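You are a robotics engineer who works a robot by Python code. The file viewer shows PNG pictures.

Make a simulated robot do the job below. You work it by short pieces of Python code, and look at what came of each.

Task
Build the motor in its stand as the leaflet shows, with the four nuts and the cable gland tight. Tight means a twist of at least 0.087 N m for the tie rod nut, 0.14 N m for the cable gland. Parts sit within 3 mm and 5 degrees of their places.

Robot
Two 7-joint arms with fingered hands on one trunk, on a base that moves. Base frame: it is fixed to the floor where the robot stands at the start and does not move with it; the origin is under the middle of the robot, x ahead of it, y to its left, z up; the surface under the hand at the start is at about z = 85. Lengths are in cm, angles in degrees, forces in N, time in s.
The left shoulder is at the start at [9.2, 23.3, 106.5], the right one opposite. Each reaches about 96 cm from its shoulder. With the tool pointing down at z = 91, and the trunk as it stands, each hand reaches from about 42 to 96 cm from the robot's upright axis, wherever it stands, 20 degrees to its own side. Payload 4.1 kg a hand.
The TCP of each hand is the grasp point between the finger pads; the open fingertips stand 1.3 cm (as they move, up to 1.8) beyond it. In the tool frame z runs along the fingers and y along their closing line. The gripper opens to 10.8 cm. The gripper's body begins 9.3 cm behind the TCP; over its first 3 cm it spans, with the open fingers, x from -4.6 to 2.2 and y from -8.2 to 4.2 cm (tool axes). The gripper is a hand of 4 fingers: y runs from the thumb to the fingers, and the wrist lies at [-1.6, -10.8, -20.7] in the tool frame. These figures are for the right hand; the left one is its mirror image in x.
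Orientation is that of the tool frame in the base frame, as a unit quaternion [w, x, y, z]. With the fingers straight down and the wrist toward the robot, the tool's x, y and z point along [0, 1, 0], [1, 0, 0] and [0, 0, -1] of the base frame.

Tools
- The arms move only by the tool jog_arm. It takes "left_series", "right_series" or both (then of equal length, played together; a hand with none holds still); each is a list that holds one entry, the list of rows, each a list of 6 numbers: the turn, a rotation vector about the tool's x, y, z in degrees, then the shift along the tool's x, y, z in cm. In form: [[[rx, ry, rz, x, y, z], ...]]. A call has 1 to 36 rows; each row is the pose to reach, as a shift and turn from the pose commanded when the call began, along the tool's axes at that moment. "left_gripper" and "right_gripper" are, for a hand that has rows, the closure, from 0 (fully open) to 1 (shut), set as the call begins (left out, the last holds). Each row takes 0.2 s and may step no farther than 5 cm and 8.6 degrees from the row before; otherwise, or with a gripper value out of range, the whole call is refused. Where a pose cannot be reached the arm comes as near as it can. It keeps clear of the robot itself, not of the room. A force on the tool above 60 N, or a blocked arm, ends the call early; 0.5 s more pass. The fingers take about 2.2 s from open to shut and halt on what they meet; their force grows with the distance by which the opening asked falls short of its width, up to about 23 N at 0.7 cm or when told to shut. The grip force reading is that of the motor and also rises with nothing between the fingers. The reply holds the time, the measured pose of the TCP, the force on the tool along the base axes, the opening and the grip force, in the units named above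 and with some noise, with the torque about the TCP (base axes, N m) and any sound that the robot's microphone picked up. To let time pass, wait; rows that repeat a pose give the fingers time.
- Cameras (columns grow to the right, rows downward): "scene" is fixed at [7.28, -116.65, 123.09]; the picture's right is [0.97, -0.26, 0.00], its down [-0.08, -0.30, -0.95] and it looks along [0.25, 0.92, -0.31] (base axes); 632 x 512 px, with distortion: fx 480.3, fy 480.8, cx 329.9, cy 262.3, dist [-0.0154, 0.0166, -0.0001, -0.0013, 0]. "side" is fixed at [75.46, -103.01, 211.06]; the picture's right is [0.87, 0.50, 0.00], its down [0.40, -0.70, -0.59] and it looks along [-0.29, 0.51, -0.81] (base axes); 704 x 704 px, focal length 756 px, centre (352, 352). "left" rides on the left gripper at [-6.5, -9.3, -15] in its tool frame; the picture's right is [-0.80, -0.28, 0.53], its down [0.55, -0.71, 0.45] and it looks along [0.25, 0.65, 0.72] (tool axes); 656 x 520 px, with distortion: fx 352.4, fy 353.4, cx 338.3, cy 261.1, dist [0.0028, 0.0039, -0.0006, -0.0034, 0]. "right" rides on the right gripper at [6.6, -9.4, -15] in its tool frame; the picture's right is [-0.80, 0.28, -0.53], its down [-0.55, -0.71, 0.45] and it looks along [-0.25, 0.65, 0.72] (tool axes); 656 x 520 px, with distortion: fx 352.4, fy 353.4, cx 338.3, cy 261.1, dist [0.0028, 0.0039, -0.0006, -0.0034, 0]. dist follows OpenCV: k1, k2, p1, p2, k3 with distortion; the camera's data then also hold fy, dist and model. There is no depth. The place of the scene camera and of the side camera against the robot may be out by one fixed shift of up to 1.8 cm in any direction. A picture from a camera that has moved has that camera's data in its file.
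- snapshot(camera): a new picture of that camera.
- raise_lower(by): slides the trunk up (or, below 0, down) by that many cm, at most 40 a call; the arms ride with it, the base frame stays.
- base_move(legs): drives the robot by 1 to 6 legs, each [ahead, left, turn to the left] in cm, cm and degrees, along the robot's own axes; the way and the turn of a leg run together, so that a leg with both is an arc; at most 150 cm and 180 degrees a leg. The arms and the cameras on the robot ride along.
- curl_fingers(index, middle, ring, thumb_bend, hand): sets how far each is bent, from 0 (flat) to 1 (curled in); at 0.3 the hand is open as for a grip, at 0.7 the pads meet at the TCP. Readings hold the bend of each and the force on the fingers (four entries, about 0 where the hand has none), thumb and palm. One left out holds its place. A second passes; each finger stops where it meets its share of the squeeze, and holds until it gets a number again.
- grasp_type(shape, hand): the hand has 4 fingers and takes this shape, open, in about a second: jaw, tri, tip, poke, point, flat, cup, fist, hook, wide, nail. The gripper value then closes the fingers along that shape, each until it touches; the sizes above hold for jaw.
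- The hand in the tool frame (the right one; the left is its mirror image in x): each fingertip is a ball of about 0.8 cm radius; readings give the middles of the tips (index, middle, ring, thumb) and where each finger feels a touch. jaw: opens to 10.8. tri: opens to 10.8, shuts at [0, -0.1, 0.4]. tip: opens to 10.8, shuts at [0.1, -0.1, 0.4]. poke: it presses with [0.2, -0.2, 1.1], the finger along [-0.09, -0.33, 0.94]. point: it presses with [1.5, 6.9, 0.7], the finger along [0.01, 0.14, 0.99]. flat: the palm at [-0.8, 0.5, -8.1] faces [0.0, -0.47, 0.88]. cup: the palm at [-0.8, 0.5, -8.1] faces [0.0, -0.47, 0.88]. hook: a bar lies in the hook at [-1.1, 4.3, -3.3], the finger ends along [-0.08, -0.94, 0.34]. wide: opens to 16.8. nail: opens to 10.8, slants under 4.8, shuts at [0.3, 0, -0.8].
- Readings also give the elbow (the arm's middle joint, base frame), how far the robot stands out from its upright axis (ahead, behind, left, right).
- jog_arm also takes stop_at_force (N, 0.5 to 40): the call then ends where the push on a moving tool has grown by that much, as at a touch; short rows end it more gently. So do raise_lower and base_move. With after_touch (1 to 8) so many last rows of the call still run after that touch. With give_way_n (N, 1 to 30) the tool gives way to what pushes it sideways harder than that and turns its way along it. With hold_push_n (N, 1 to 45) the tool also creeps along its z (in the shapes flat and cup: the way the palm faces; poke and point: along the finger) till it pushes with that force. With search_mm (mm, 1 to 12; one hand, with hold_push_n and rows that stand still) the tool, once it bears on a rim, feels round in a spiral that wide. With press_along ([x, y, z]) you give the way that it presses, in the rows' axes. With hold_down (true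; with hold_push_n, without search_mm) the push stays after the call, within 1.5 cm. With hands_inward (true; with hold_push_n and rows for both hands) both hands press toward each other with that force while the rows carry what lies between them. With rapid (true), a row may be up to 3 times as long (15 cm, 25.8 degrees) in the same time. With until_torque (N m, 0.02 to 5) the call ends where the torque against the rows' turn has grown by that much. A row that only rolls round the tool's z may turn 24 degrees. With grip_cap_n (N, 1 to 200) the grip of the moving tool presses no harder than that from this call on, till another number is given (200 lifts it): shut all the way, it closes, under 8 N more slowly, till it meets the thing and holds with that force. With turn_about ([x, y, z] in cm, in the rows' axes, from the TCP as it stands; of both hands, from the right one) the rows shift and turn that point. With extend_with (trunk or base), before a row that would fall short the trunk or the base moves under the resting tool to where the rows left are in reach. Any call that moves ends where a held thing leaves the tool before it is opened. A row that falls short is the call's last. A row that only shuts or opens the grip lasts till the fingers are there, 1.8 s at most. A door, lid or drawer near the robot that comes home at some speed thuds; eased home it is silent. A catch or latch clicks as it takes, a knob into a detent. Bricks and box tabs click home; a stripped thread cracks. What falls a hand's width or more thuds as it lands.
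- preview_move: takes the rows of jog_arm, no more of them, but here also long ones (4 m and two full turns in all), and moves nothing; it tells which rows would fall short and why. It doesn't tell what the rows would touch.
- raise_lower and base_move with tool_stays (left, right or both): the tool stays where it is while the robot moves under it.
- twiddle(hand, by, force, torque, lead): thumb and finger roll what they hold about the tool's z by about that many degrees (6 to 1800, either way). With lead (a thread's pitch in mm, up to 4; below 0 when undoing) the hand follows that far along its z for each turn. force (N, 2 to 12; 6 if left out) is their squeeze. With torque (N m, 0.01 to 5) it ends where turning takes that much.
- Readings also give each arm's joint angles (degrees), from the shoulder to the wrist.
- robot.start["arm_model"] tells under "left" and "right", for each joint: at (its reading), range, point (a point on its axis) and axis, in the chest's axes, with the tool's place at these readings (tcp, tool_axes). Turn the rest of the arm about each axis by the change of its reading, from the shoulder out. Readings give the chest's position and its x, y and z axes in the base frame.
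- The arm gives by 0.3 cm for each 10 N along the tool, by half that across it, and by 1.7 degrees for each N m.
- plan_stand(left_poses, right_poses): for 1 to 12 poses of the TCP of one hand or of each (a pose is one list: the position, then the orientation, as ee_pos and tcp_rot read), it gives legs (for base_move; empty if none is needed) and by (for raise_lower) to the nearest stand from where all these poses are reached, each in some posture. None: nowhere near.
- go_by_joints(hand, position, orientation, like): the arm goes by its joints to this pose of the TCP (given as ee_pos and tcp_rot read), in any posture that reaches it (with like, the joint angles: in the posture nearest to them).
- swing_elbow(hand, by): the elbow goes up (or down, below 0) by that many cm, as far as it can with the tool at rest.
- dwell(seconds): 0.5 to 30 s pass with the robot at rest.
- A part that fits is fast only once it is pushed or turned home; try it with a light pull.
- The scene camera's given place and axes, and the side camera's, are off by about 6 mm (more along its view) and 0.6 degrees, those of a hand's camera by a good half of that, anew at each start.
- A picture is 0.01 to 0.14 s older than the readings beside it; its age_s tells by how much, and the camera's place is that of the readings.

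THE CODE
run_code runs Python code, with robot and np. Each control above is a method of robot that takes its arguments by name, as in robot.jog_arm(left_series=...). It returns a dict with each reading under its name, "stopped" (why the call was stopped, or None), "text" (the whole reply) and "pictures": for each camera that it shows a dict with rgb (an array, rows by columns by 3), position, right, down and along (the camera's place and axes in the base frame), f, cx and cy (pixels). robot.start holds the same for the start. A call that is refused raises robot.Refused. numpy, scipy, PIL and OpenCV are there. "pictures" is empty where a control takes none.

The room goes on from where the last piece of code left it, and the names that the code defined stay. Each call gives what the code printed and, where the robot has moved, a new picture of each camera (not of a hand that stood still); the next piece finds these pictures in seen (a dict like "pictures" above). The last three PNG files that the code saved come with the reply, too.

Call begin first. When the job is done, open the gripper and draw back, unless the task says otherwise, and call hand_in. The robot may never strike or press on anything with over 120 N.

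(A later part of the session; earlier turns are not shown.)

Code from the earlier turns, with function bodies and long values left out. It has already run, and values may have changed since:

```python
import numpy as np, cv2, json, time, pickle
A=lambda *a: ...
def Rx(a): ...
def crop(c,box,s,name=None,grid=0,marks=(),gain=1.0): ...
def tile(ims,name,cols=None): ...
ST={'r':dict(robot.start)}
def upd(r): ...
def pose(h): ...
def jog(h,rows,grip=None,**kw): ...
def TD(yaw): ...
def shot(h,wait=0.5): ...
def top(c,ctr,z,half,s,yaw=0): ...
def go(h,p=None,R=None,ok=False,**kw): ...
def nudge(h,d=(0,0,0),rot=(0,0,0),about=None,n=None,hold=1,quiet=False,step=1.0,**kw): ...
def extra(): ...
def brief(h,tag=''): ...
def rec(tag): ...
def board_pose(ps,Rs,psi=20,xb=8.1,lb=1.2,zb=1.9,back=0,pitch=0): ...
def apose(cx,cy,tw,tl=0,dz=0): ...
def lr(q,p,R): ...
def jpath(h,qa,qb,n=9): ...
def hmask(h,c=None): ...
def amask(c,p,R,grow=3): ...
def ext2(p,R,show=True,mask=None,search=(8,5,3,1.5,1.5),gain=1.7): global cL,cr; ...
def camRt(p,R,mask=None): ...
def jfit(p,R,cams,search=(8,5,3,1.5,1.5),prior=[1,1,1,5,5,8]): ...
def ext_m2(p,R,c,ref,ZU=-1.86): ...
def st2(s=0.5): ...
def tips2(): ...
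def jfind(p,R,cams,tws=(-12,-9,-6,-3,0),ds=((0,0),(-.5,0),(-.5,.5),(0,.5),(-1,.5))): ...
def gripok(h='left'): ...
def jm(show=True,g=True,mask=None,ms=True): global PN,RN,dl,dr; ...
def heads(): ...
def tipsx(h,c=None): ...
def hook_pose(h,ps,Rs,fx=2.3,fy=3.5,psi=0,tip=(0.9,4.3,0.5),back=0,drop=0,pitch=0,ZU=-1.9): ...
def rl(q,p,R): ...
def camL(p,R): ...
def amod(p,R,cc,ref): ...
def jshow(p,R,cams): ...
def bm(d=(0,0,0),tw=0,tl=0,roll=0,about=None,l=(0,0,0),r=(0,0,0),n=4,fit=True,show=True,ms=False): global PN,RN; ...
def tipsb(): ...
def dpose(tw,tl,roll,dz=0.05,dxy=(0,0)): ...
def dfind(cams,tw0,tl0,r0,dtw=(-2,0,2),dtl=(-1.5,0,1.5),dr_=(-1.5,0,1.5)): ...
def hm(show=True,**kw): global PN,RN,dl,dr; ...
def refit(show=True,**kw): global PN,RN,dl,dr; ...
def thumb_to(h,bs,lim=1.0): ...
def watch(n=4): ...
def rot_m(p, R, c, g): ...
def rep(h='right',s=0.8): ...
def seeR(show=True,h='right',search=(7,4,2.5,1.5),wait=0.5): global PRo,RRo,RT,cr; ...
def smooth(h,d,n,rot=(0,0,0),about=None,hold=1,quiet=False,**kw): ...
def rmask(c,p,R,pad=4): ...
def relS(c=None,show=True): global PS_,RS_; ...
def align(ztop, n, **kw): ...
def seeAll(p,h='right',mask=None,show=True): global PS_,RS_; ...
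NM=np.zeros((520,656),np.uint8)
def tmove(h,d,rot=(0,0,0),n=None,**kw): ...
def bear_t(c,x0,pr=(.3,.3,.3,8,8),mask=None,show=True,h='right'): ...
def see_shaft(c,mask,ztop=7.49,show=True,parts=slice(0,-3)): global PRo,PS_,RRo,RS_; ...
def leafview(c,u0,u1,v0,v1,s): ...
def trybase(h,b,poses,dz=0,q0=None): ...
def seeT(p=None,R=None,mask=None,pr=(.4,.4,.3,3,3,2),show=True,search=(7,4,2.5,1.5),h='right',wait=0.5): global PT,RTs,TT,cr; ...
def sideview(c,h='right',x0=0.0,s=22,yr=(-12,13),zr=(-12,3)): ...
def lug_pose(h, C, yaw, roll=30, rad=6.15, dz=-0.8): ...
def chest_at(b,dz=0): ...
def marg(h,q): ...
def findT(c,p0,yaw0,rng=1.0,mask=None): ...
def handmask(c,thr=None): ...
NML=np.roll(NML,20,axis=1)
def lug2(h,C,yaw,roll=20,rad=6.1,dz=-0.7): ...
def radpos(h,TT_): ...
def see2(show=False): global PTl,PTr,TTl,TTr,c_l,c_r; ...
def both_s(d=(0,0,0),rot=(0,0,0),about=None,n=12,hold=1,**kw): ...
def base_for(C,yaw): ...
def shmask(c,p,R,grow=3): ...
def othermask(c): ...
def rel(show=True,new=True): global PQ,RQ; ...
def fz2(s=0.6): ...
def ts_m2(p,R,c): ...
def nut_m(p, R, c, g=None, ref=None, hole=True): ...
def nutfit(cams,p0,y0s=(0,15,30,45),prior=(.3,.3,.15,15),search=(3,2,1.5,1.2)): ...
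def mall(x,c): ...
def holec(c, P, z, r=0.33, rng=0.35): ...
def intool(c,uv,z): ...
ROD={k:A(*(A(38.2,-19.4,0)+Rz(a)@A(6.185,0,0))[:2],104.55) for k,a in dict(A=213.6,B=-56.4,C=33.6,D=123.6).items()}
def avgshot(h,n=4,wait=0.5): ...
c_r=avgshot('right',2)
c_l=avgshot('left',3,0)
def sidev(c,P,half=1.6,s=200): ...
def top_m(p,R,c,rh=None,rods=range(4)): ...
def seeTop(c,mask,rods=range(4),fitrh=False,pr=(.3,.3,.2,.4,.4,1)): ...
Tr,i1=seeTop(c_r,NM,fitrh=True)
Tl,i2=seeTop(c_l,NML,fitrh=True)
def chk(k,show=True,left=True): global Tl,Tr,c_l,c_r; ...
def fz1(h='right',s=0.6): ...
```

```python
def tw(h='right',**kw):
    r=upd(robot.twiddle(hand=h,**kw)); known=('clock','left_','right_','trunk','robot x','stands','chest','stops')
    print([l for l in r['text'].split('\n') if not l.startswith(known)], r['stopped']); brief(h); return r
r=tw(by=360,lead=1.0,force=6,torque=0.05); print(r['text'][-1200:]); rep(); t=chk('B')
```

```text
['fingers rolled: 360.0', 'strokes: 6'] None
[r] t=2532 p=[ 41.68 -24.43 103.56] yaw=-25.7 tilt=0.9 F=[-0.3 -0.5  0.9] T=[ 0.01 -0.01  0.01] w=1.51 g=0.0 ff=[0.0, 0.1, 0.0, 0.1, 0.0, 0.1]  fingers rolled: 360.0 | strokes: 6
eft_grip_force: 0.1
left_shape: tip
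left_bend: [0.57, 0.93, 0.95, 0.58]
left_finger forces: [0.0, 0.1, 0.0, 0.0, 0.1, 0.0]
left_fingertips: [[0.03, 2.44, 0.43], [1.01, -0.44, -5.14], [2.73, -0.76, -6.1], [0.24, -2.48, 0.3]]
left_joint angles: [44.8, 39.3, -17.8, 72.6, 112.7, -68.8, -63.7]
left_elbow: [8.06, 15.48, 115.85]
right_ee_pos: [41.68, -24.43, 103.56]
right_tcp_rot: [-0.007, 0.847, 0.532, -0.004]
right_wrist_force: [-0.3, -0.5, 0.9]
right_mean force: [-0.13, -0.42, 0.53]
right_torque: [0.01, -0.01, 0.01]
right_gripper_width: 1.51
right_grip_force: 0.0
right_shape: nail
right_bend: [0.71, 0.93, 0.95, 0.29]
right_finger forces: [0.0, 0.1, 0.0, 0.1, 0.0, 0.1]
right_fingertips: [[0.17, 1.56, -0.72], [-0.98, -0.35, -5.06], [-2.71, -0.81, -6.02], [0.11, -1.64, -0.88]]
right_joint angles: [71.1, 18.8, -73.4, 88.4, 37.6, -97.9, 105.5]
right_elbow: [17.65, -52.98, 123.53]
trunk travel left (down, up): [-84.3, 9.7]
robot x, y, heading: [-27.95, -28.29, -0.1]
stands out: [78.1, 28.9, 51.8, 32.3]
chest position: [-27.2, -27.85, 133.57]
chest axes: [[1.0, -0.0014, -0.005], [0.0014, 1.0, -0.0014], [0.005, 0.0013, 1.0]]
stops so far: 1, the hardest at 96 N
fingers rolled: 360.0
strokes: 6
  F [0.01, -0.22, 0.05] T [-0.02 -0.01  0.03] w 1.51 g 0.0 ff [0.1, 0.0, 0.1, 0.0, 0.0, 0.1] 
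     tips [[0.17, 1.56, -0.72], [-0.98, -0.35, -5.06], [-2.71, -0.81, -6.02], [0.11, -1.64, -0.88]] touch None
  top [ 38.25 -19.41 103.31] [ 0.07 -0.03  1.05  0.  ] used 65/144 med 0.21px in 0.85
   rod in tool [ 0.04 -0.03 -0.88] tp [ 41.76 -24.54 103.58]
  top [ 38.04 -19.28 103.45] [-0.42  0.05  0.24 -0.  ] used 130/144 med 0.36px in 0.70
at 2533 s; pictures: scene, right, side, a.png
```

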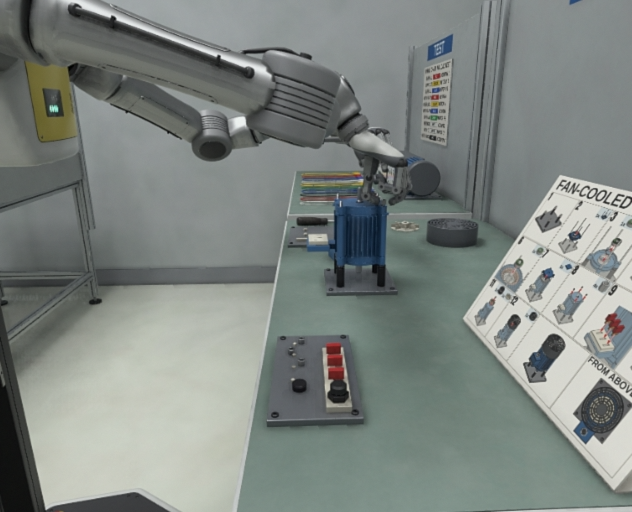

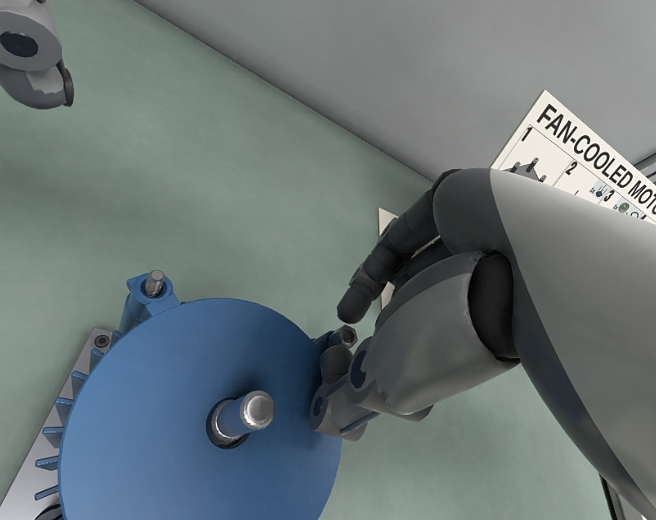

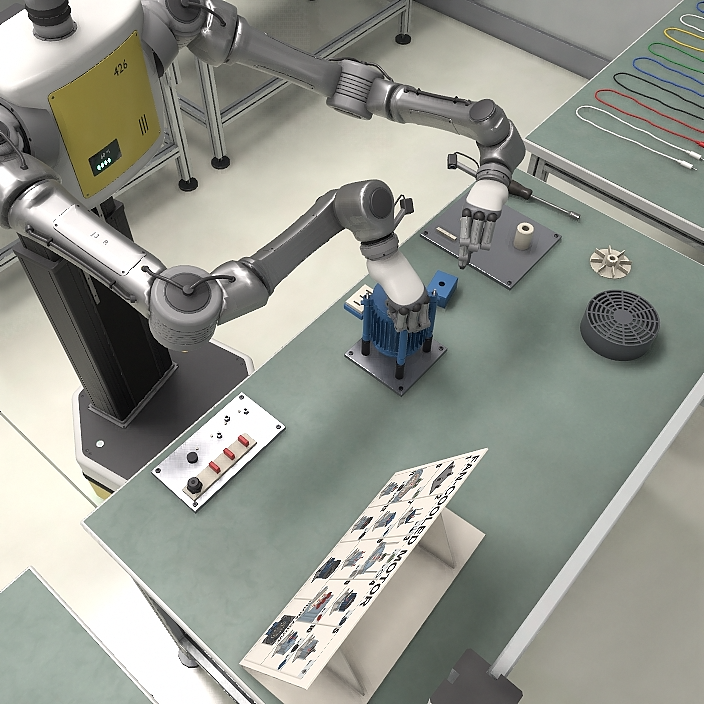

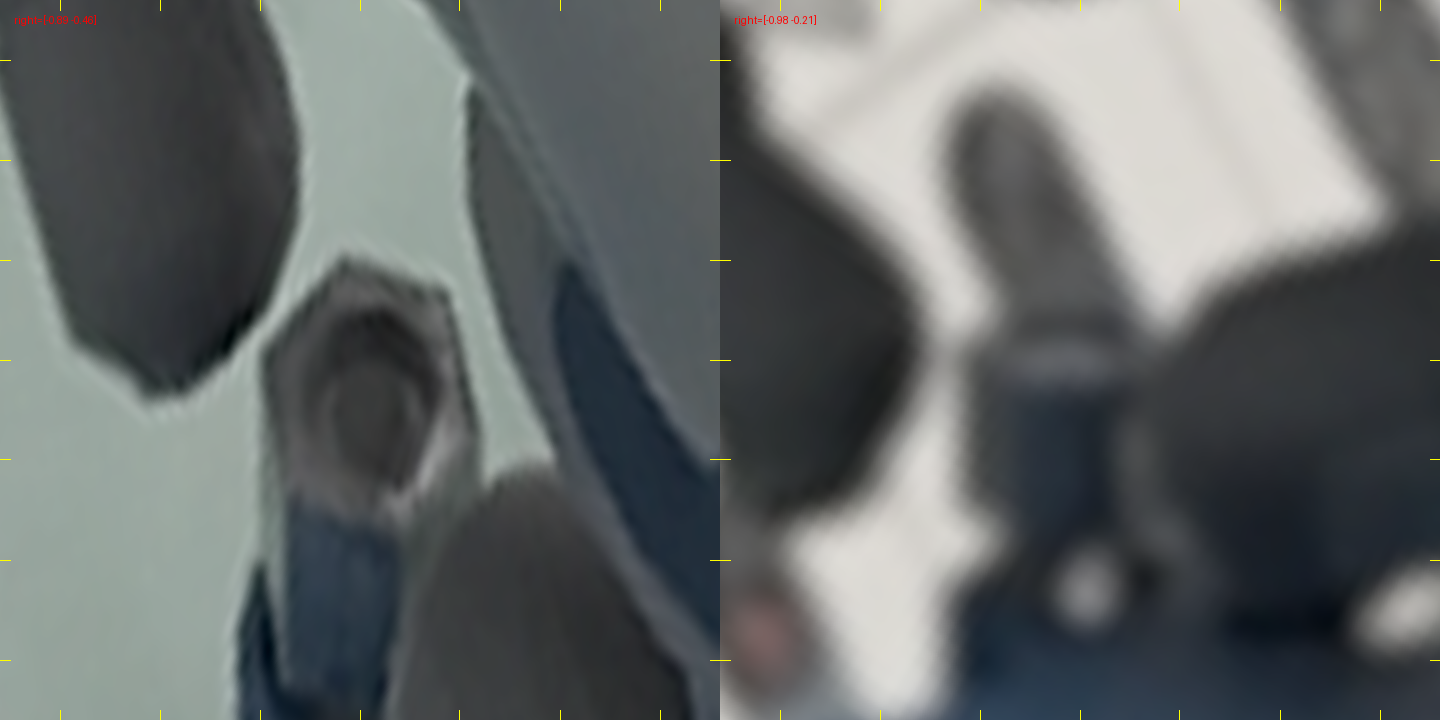

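```python
AXN=A(41.66,-24.55,104.3)
p,R=pose('right'); AXN=p+R@A(0.12,-0.03,-0.8); print(AXN)
jog('right',[[0]*6]*2,grip=0.8)
nudge('right',(0,0,0),rot=(0,0,59.3),about=AXN); 
c0=avgshot('right',2); l0=avgshot('left',4,0)
jog('right',[[0]*6]*6,grip=1.0,grip_cap_n=6); fz1()
nudge('right',(0,0,0.12),n=2,quiet=True); fz1(); nudge('right',(0,0,0.1),n=2,quiet=True); fz1()
c1=avgshot('right',2); l1=avgshot('left',4,0)
nudge('right',(0,0,-0.22),n=2,quiet=True); fz1()
tile([sidev(c0,Tr['B']+A(0,0,0.0),1.5),sidev(c1,Tr['B']+A(0,0,0.0),1.5),sidev(l0,Tl['B'],1.5),sidev(l1,Tl['B'],1.5)],'a.png',cols=2)
```

```text
[ 41.72 -24.31 104.36]
[r] t=2537 p=[ 41.89 -24.5  103.65] yaw=33.7 tilt=0.9 F=[-0.8 -0.1  0.5] T=[0.01 0.03 0.  ] w=2.06 g=0.0 ff=[0.1, 0.0, 0.0, 0.0, 0.0, 0.0]  
   p [ 41.88 -24.5  103.63] F [-1.05 -1.04  0.04] ff [4.9, 6.5] w 0.49 tips [0.23, 1.0, -0.85] [0.12, -1.15, -0.79] 
   p [ 41.69 -24.54 103.79] F [-2.06 -0.83 -0.26] ff [4.1, 6.6] w 0.45 tips [0.23, 1.0, -0.85] [0.13, -1.16, -0.77] 
   p [ 41.83 -24.66 103.83] F [-1.53 -0.94 -0.78] ff [4.1, 6.2] w 0.26 tips [0.34, 0.98, -0.66] [0.25, -1.24, -0.82] 
   p [ 41.83 -24.47 103.71] F [-2.36 -1.52  0.33] ff [5.0, 7.4] w 0.29 tips [0.29, 0.99, -0.67] [0.25, -1.24, -0.82]
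at 2546 s; pictures: scene, right, side, a.png
```

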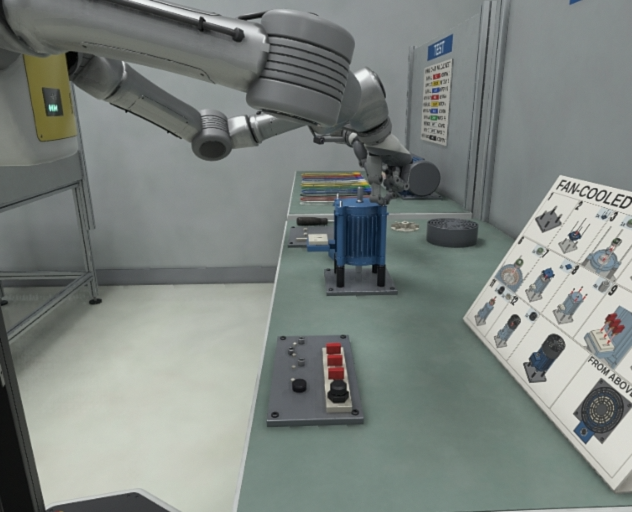

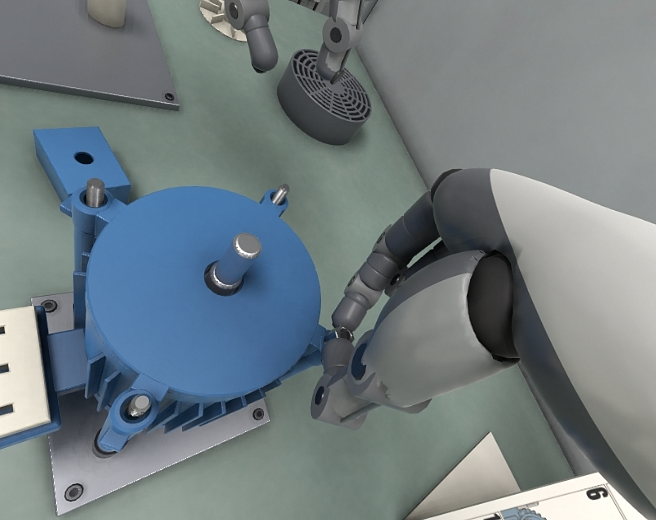

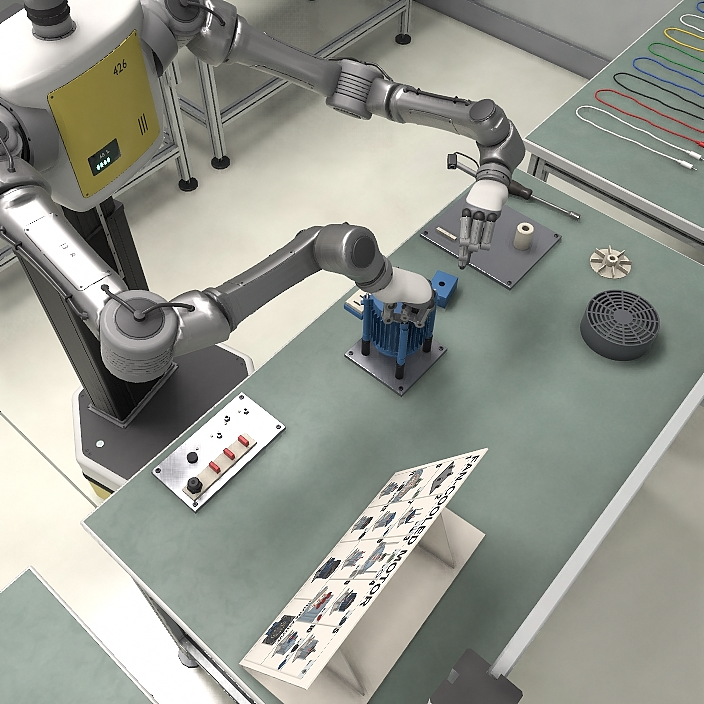

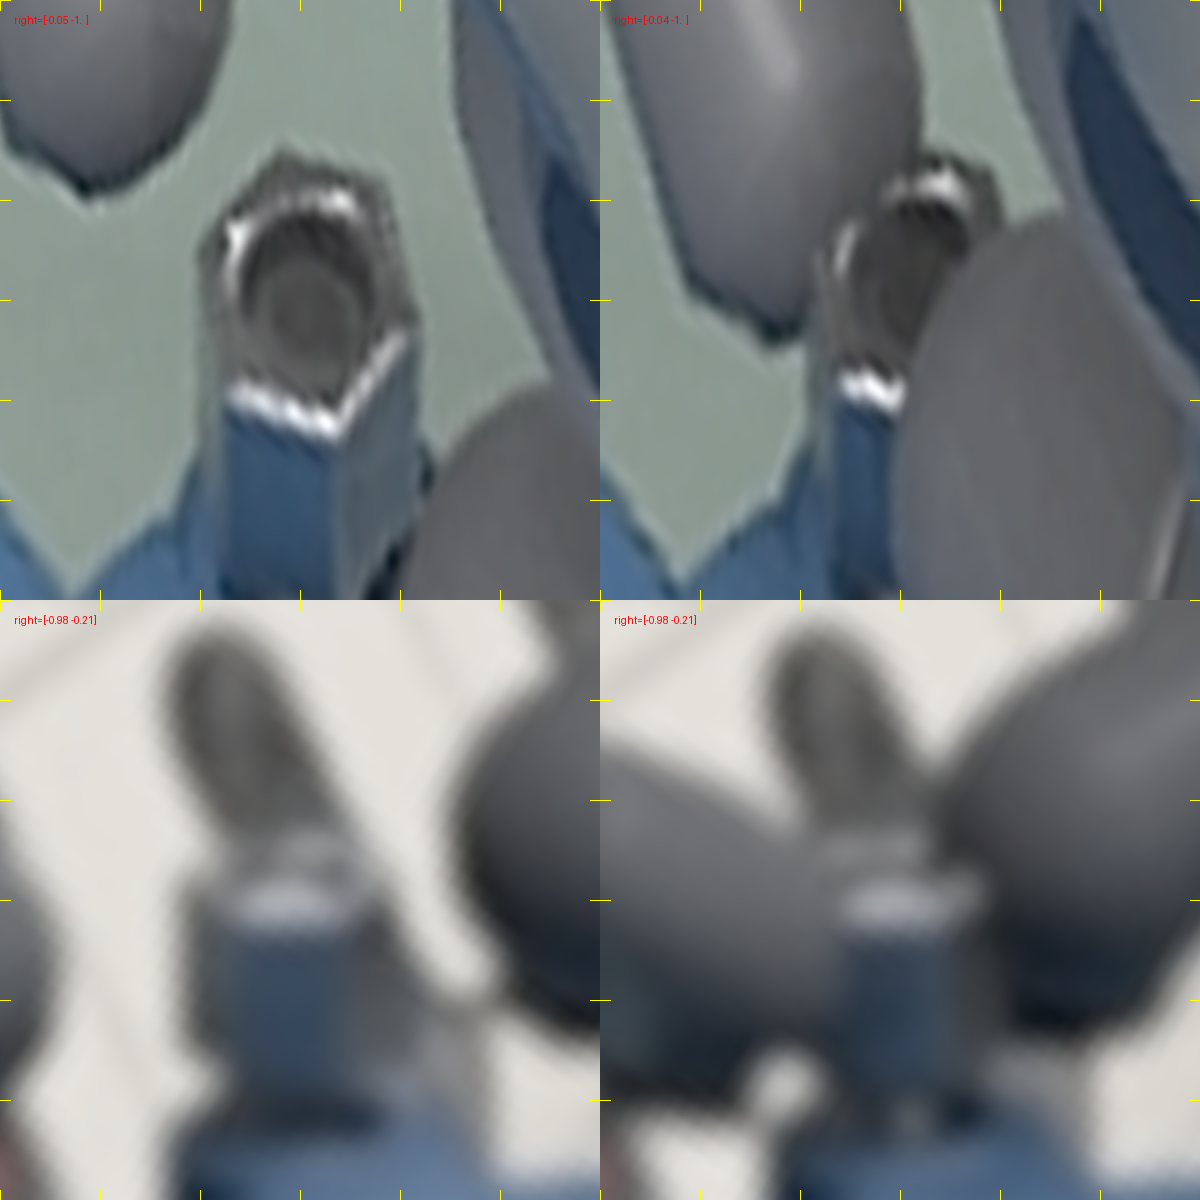

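```python
jog('right',[[0]*6]*3,grip=0.82)
R=TD(33.6); go('right',A(41.71,-24.72,103.8),R)
r=tw(by=720,lead=1.0,force=6,torque=0.05)
jog('right',[[0]*6]*2,grip=0.78)
c1=avgshot('right',2); l1=avgshot('left',4,0); Tr1,_=seeTop(c1,NM); Tl1,_=seeTop(l1,NML)
tile([sidev(c1,Tr1['B']+A(0,0,-0.3),1.5),sidev(l0,Tl['B']-A(0,0,.3),1.5),sidev(l1,Tl['B']-A(0,0,.3),1.5)],'a.png',cols=3)
```

```text
[r] t=2548 p=[ 41.66 -24.85 103.88] yaw=33.7 tilt=0.1 F=[0.  0.6 0.4] T=[ 0.02 -0.02 -0.04] w=2.05 g=0.2 ff=[0.0, 0.0, 0.1, 0.0, 0.0, 0.1]  
['fingers rolled: 234.0', 'strokes: 4', 'stopped: the grip shut on nothing'] the grip shut on nothing
[r] t=2579 p=[ 41.58 -24.43 104.31] yaw=99.9 tilt=0.8 F=[-0.7 -1.6  1.3] T=[-0.02 -0.02  0.04] w=0.08 g=6.7 ff=[5.9, 0.1, 0.1, 0.0, 6.9, 0.0] STOP:the grip shut on nothing fingers rolled: 234.0 | strokes: 4 | stopped: the grip shut on nothing
  top [ 38.21 -19.48 103.42] [0.29 0.02 1.67 0.  ] used 103/144 med 0.22px in 0.72
  top [ 38.01 -19.19 103.48] [-0.38  0.08 -0.25 -0.  ] used 121/144 med 0.23px in 0.76
at 2582 s; pictures: scene, right, side, a.png
```

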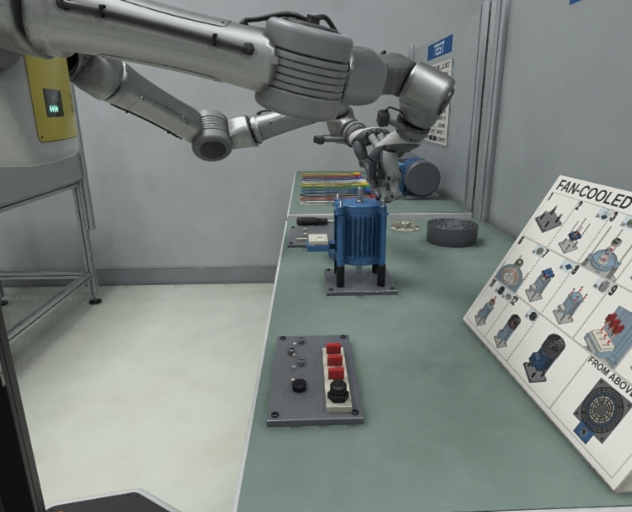

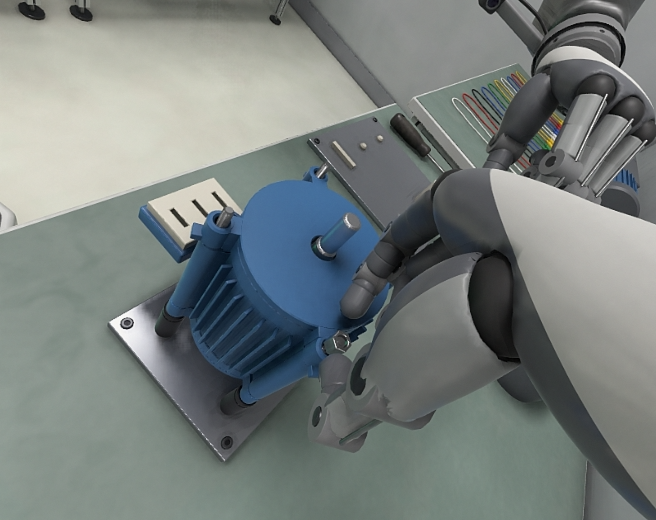

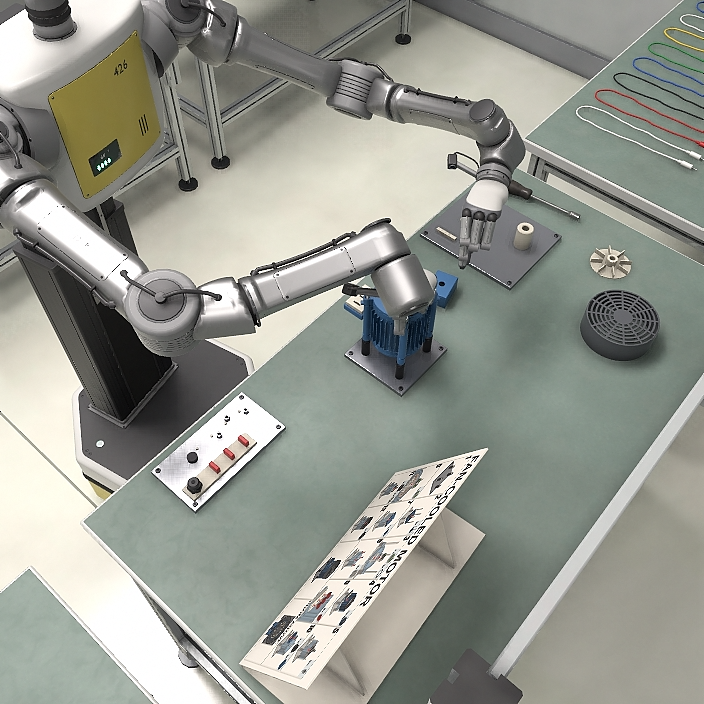

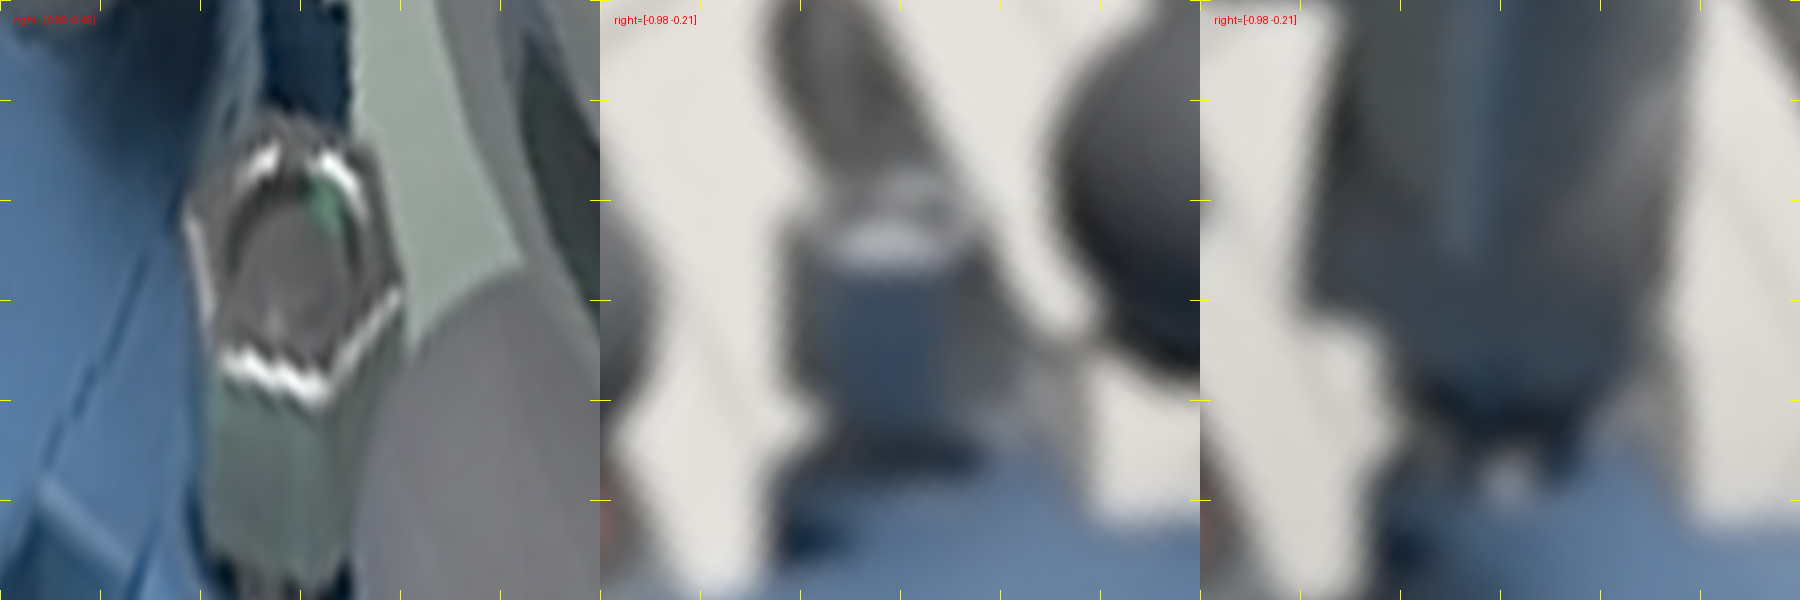

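```python
NT=A(0.22,-0.03,0)
def at_rod(k,yaw,z,ax=None):
    R=TD(yaw); P=ROD[k] if ax is None else ax; p=A(P[0],P[1],z)-R@NT; return p,R
nudge('right',(0,0,0.9),quiet=True)
go('right',*at_rod('B',33.6,105.2)); go('right',*at_rod('B',33.6,103.65),step=0.5)
def nutsee(k,show=True,z0=None):
    # nut top on rod k, in the right camera: lateral place from the shield fit, height and turn from the nut's own edges
    global c_r,Tr
    c_r=avgshot('right',2); Tr,i1=seeTop(c_r,NM,rods=[j for j in range(4) if 'CDAB'[j] not in DONE+k])
    return c_r,Tr[k]
DONE=''
c,T_=nutsee('B'); print(((T_-c['tp'])@c['tR']).round(2))
tile([sidev(c,T_+A(0,0,-0.3),1.5),top(c,T_,T_[2]+0.1,1.5,200)],'a.png')
```

```text
[r] t=2586 p=[ 41.95 -24.75 105.04] yaw=33.4 tilt=0.3 F=[-0.2  0.2 -0.7] T=[ 0.01 -0.04  0.  ] w=2.29 g=0.1 ff=[0.0, 0.0, 0.1, 0.1, 0.1, 0.0]  
[r] t=2586 p=[ 41.63 -24.68 103.64] yaw=33.5 tilt=0.3 F=[0.6 0.5 0.4] T=[-0.02 -0.02 -0.02] w=2.29 g=0.1 ff=[0.0, 0.0, 0.0, 0.1, 0.0, 0.0]  
  top [ 38.11 -19.44 103.41] [0.3  0.08 0.14 0.  ] used 116/126 med 0.28px in 0.76
[ 0.16  0.01 -0.83]
at 2587 s; pictures: scene, right, side, a.png
```

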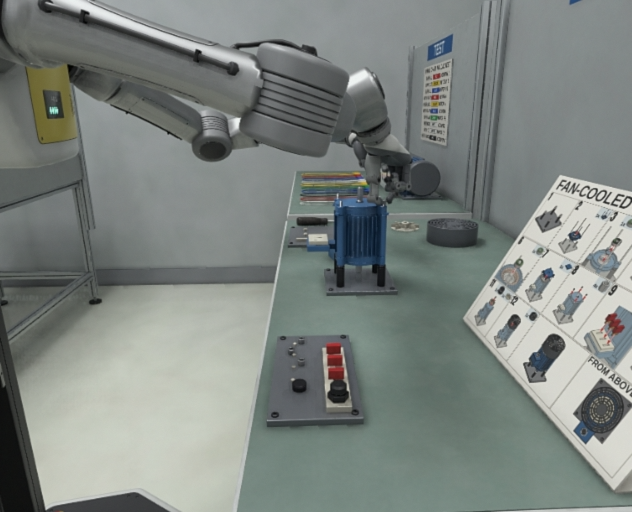

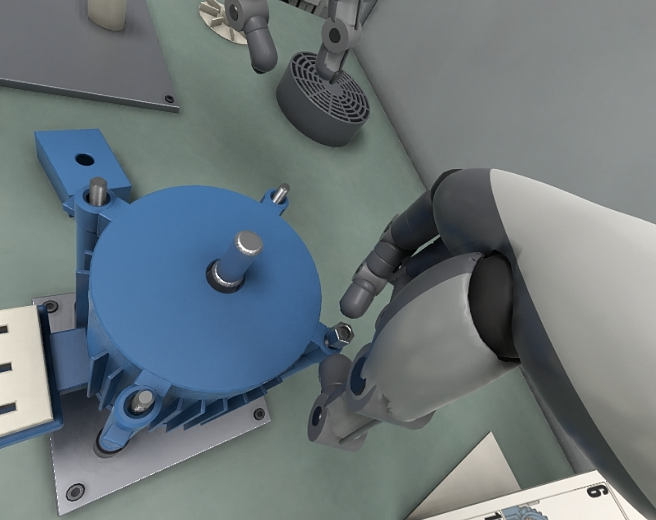

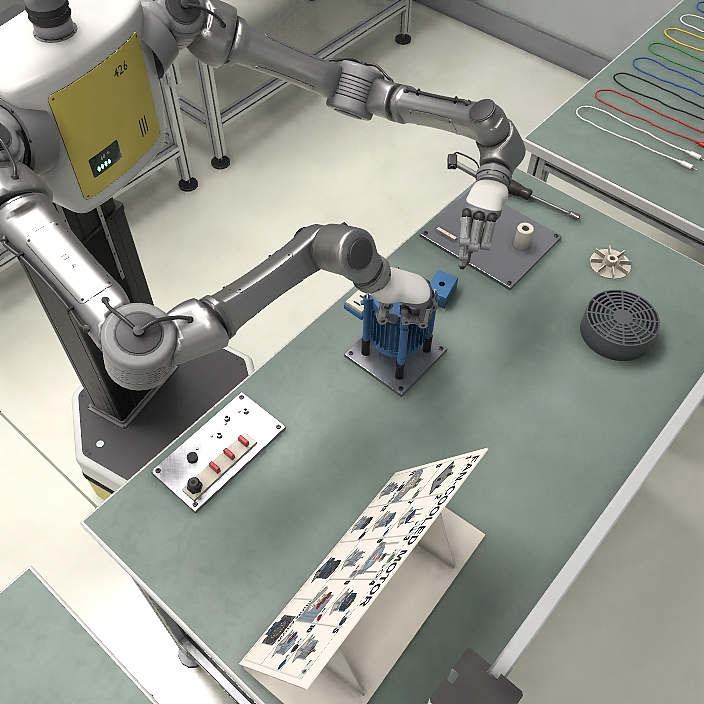

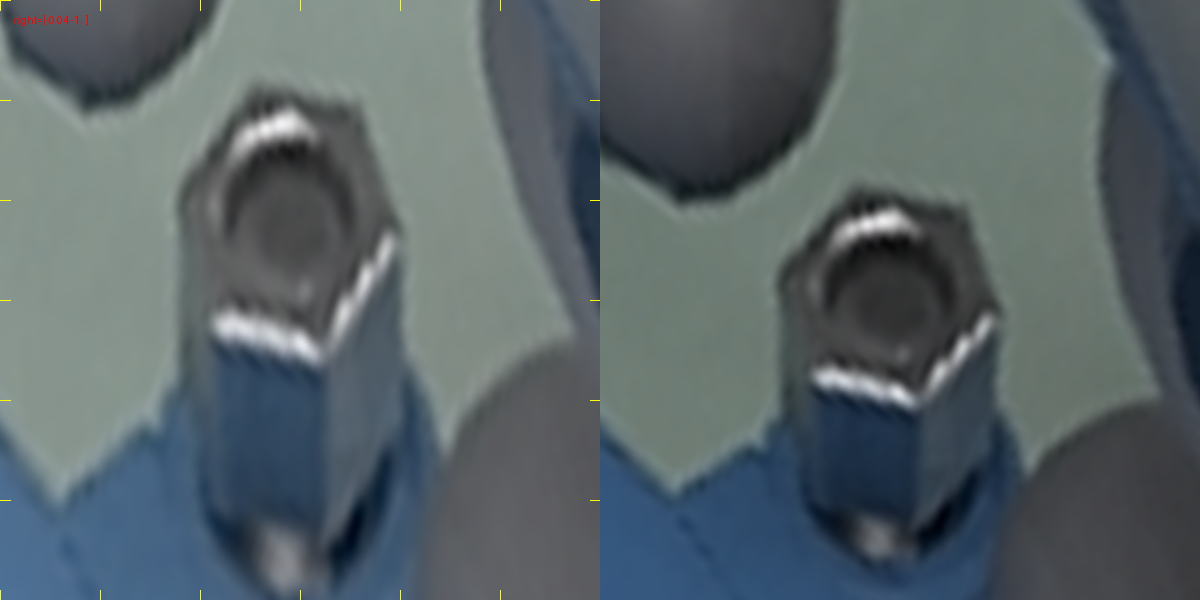

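```python
def roll(h,deg,dz=0,step=8,hold=1,ab=None,**kw):
    # deg>0: clockwise seen from above (tool z down), about the pinch
    ab=NT if ab is None else ab
    n=max(1,int(np.ceil(abs(deg)/step))); rows=[[0,0,deg*k/n,0,0,dz*k/n] for k in range(1,n+1)]
    return jog(h,rows+[rows[-1]]*hold,turn_about=[float(v) for v in ab],**kw)
def tq(h='right',n=4):
    T=[];Fs=[]
    for i in range(n):
        r=upd(robot.dwell(seconds=0.5)); T.append(r[h+'_torque']); Fs.append(r[h+'_mean force'])
    return np.mean(T,0),np.mean(Fs,0)
def yawof(h='right'):
    R=pose(h)[1]; return np.degrees(np.arctan2(R[1,1],R[0,1]))
def stroke(deg,back,cap=6,op=0.83,dz=None,n=2,h='right',**kw):
    dz=deg/360*0.1 if dz is None else dz
    jog(h,[[0]*6]*4,grip=1.0,grip_cap_n=cap); r=upd(robot.dwell(seconds=0.5)); f0=r[h+'_mean force']; ff0=r[h+'_finger forces'][::4]
    r=roll(h,deg,dz,**kw); st=r['stopped']; ex=extra(); T,f=tq(h,n); r=ST['r']; t=A(r[h+'_fingertips'])
    print('  F0',f0,ff0,'| yaw %.0f z %.2f'%(yawof(h),pose(h)[0][2]),'Tz %.3f'%T[2],'F',f.round(1),r[h+'_finger forces'][::4],'gap %.2f'%np.linalg.norm(t[0]-t[3]),'zt',t[[0,3],2],st or '',ex)
    jog(h,[[0]*6]*3,grip=op)
    if back: roll(h,-back,0,step=12)
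nudge('right',(0,0,-0.08),quiet=True); roll('right',-13.4)
stroke(73,120)
for i in range(2): stroke(120,120)
stroke(120,60)
c,T_=nutsee('B'); print(((T_-c['tp'])@c['tR']).round(2),yawof())
tile([sidev(c,T_+A(0,0,-0.3),1.5),top(c,T_,T_[2],1.5,200)],'a.png')
```

```text
F0 [1.18, 0.72, 0.51] [5.9, 4.5] | yaw -26 z 103.67 Tz 0.010 F [3.6 2.2 0.2] [6.7, 4.2] gap 2.05 zt [-0.84 -0.97]  
  F0 [0.41, -0.43, -0.04] [4.5, 5.1] | yaw -26 z 103.73 Tz 0.000 F [1.6 1.7 0.2] [5.7, 4.7] gap 2.36 zt [-0.75 -0.91]  
  F0 [0.37, 0.35, 0.29] [5.3, 4.6] | yaw -26 z 103.59 Tz 0.000 F [ 3.4  1.5 -0.1] [6.1, 3.5] gap 2.34 zt [-0.71 -1.06]  
  F0 [-0.46, -0.81, -0.05] [5.6, 6.4] | yaw -26 z 103.41 Tz -0.005 F [ 2.9  2.6 -0.2] [7.4, 5.2] gap 2.29 zt [-0.65 -0.89]  
  top [ 38.11 -19.46 103.41] [0.32 0.11 0.1  0.  ] used 112/126 med 0.25px in 0.76
[ 0.12  0.05 -0.96] 33.949382466258385
at 2634 s; pictures: scene, right, side, a.png
```

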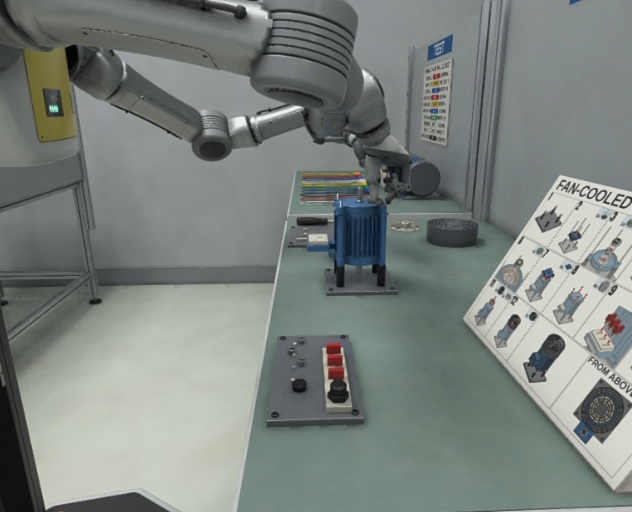

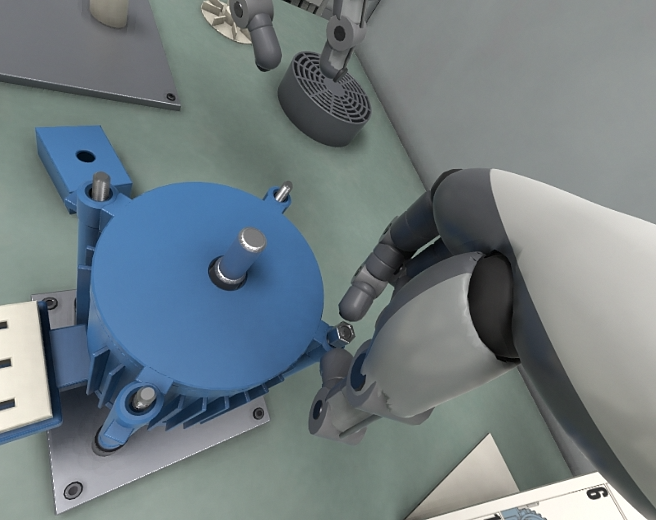

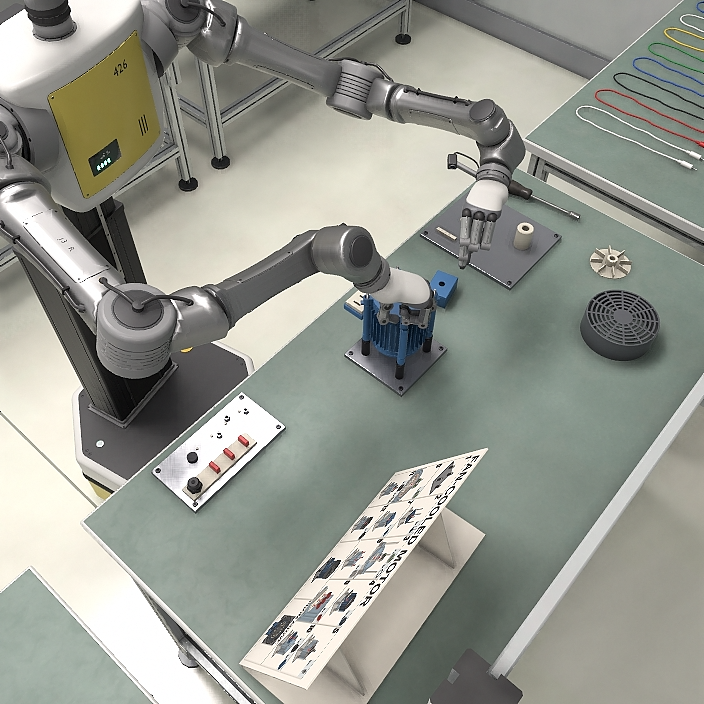

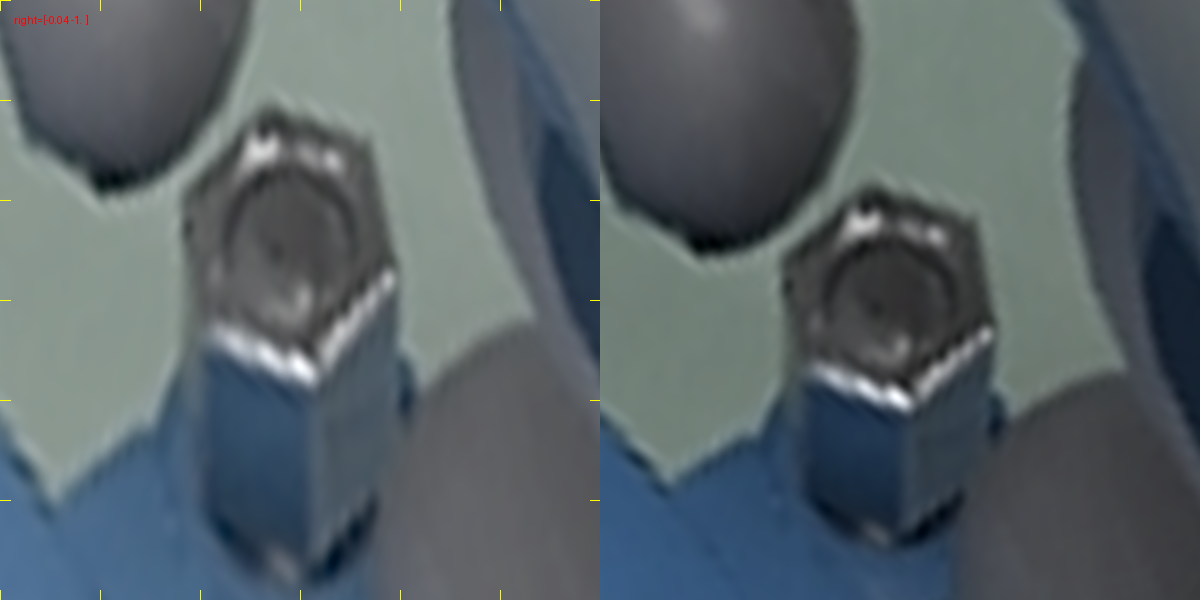

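```python
tmove('right',(-0.12,0.06,0),quiet=True); roll('right',-65)
for i in range(2): stroke(120,120,dz=0.01)
stroke(120,85,dz=0.01)
nudge('right',(0,0,-0.12),quiet=True)
for i in range(5): stroke(60,60)
stroke(60,30)
c,T_=nutsee('B'); print(((T_-c['tp'])@c['tR']).round(2),yawof())
l1=avgshot('left',4,0)
tile([sidev(c,T_+A(0,0,-0.5),1.5),top(c,T_,T_[2]-0.2,1.5,200),sidev(l1,Tl['B']-A(0,0,.5),1.5)],'a.png')
```

```text
F0 [-0.28, 1.26, 0.09] [5.7, 4.7] | yaw -21 z 103.57 Tz -0.010 F [-0.8  1.   0.2] [4.6, 5.4] gap 2.14 zt [-0.78 -0.89]  
  F0 [-0.48, 0.96, 0.16] [5.7, 5.0] | yaw -21 z 103.46 Tz 0.030 F [-0.2  0.5  0.8] [5.0, 5.4] gap 2.14 zt [-0.78 -0.86]  
  F0 [0.35, -0.48, 0.04] [4.7, 5.2] | yaw -21 z 103.62 Tz 0.000 F [-2.4 -1.   3.6] [4.6, 6.9] gap 2.00 zt [-0.83 -0.84]  
  F0 [1.26, 0.68, 0.5] [6.0, 4.7] | yaw 4 z 103.35 Tz 0.010 F [ 0.3 -0.6  0.9] [2.7, 2.5] gap 2.27 zt [-0.84 -1.01]  
  F0 [1.22, 1.08, 1.27] [5.0, 3.6] | yaw 4 z 103.43 Tz 0.015 F [0.4 0.4 3.4] [7.1, 6.2] gap 1.94 zt [-0.81 -0.89]  
  F0 [0.82, -0.29, 0.77] [4.0, 3.3] | yaw 4 z 103.75 Tz -0.010 F [ -0.5 -10.   10.1] [0.0, 0.0] gap 1.52 zt [-0.94 -0.89]  
  F0 [2.19, -0.75, -0.09] [5.1, 4.9] | yaw 4 z 103.56 Tz -0.015 F [ 0.5 -2.1  6.4] [5.9, 5.8] gap 2.05 zt [-0.94 -0.98]  
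  F0 [1.18, -0.47, 0.29] [5.5, 5.5] | yaw 4 z 103.71 Tz 0.050 F [ 1.6 -9.6  8.7] [0.1, 0.0] gap 1.67 zt [-0.92 -0.87]  
  F0 [11.73, -2.94, 10.06] [1.5, 1.7] | yaw 4 z 103.50 Tz 0.060 F [ 10.4 -14.8   9.1] [0.2, 0.8] gap 0.68 zt [-1.02 -1.11]  
  top [ 38.17 -19.43 103.41] [-0.15 -0.26 -0.29  0.  ] used 110/126 med 0.16px in 0.84
[ 0.25 -0.15 -1.37] 34.2054105756539
at 2734 s; pictures: scene, side, a.png
```

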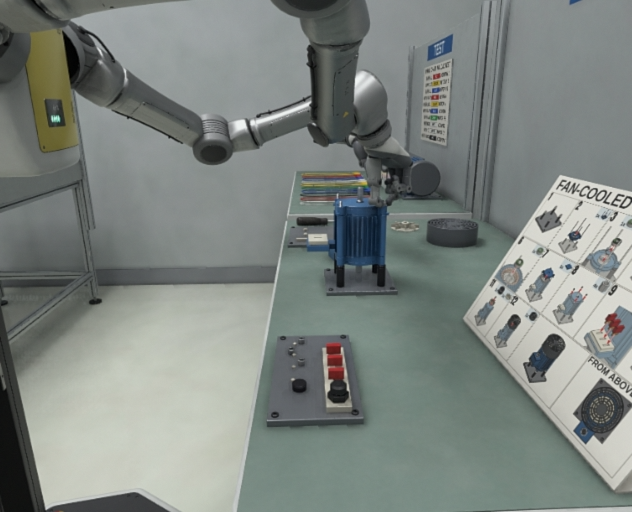

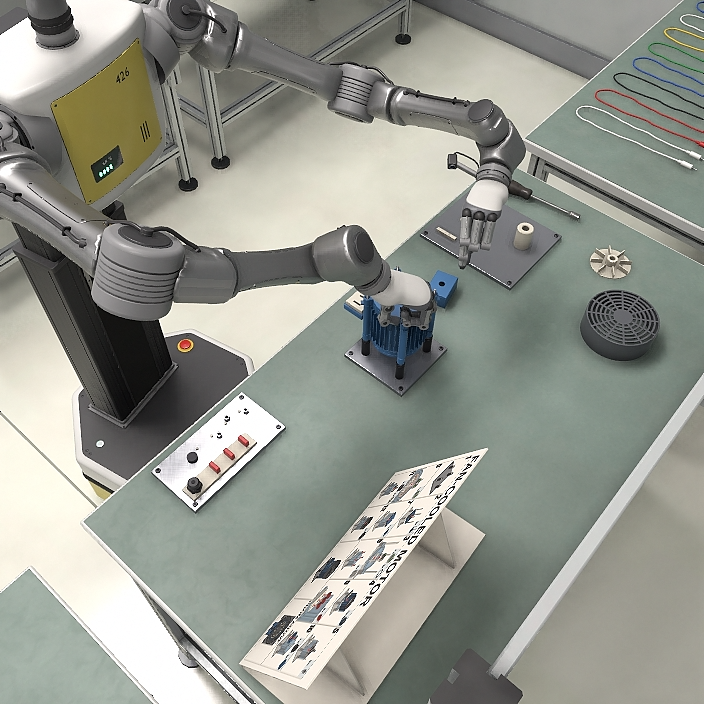

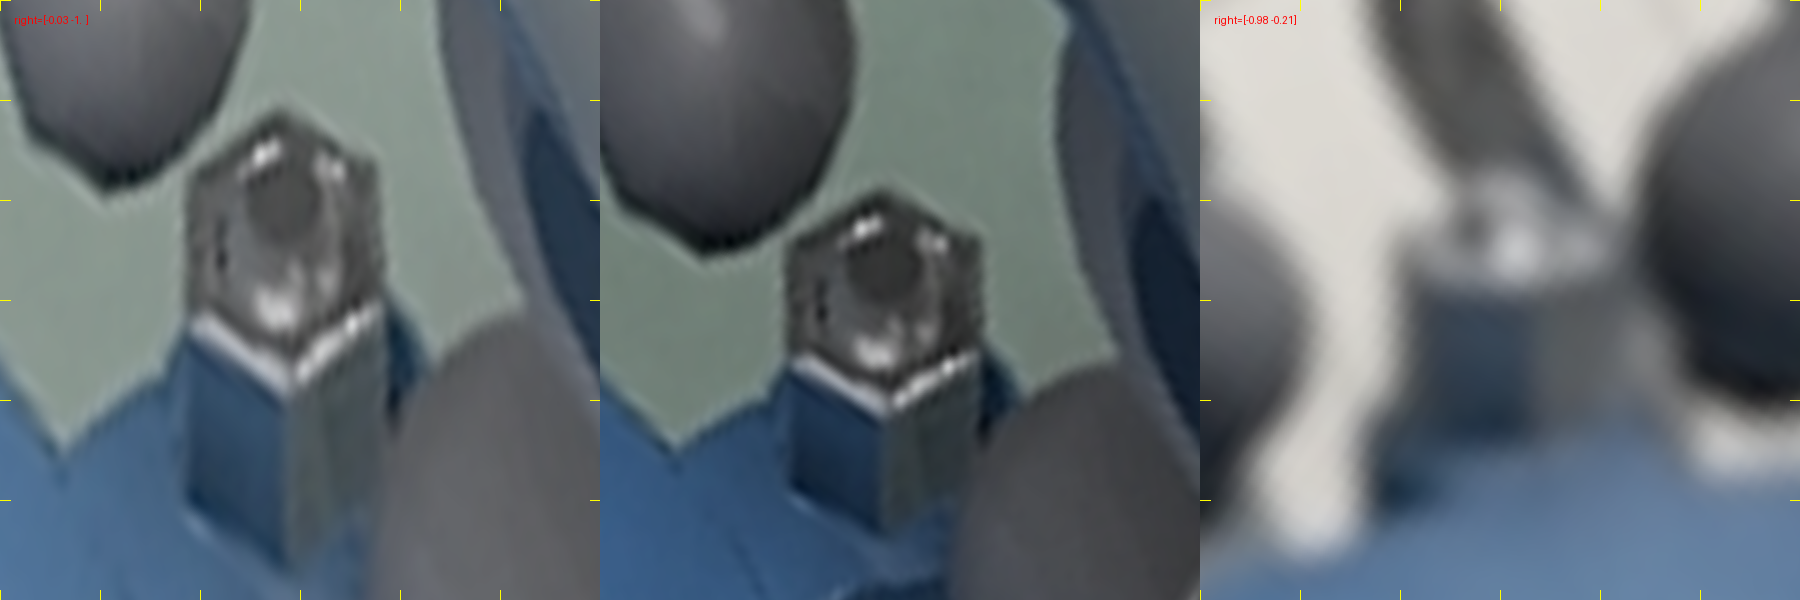

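```python
print(ST['r']['right_joint angles'],ST['r']['chest position'],pose('right')[0],c['tp'])
nudge('right',(0,0,0.3),quiet=True)
R=TD(27)@Rx(-2); p=A(T_[0],T_[1],103.3)-R@NT+(c['tp0']-c['tp'])*0
go('right',p+A(0,0,0.3),R); 
c,T_=nutsee('B'); t=((T_-c['tp'])@c['tR']); print(t.round(2))
tgt=A(0.22,-0.03,-1.22)+A(0,-0.02,0)
tmove('right',t-tgt,quiet=True); c,T_=nutsee('B'); print(((T_-c['tp'])@c['tR']).round(2))
T0,f0=tq(n=8); print('bias',T0.round(3),f0.round(2))
jog('right',[[0]*6]*5,grip=1.0,grip_cap_n=6); rep()
c2=shot('right',0); tile([crop(c,(300,290,390,380),7,gain=1.5),crop(c2,(300,290,390,380),7,gain=1.5)],'a.png')
```

```text
[93.6, 35.7, -107.5, 97.6, 51.0, -35.8, 74.4] [-27.28, -27.85, 132.15] [ 41.87 -24.72 103.21] [ 41.82 -24.71 103.22]
[r] t=2736 p=[ 41.56 -24.92 103.52] yaw=27.2 tilt=1.6 F=[ 0.5 -1.   0.1] T=[0.03 0.03 0.02] w=1.71 g=0.1 ff=[0.1, 0.1, 0.1, 0.0, 0.0, 0.0]  
  top [ 38.09 -19.5  103.47] [-0.38 -0.28 -0.45 -0.  ] used 108/126 med 0.26px in 0.78
[ 0.26  0.03 -1.1 ]
  top [ 38.12 -19.47 103.53] [-0.29 -0.31 -0.47 -0.  ] used 110/126 med 0.25px in 0.72
[ 0.21 -0.04 -1.2 ]
bias [-0.01  0.01  0.01] [-0.26  0.04  0.21]
  F [0.58, 0.42, 4.21] T [-0.08  0.03  0.01] w 0.14 g 5.4 ff [4.1, 0.0, 0.1, 0.1, 3.7, 0.0] 
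     tips [[0.26, 0.9, -0.75], [-0.94, -0.32, -6.32], [-2.71, -0.48, -7.12], [0.19, -0.78, -0.92]] touch [[0.13, 0.64, -0.29], None, None, [0.21, -0.35, -0.18]]
at 2744 s; pictures: scene, right, side, a.png
```

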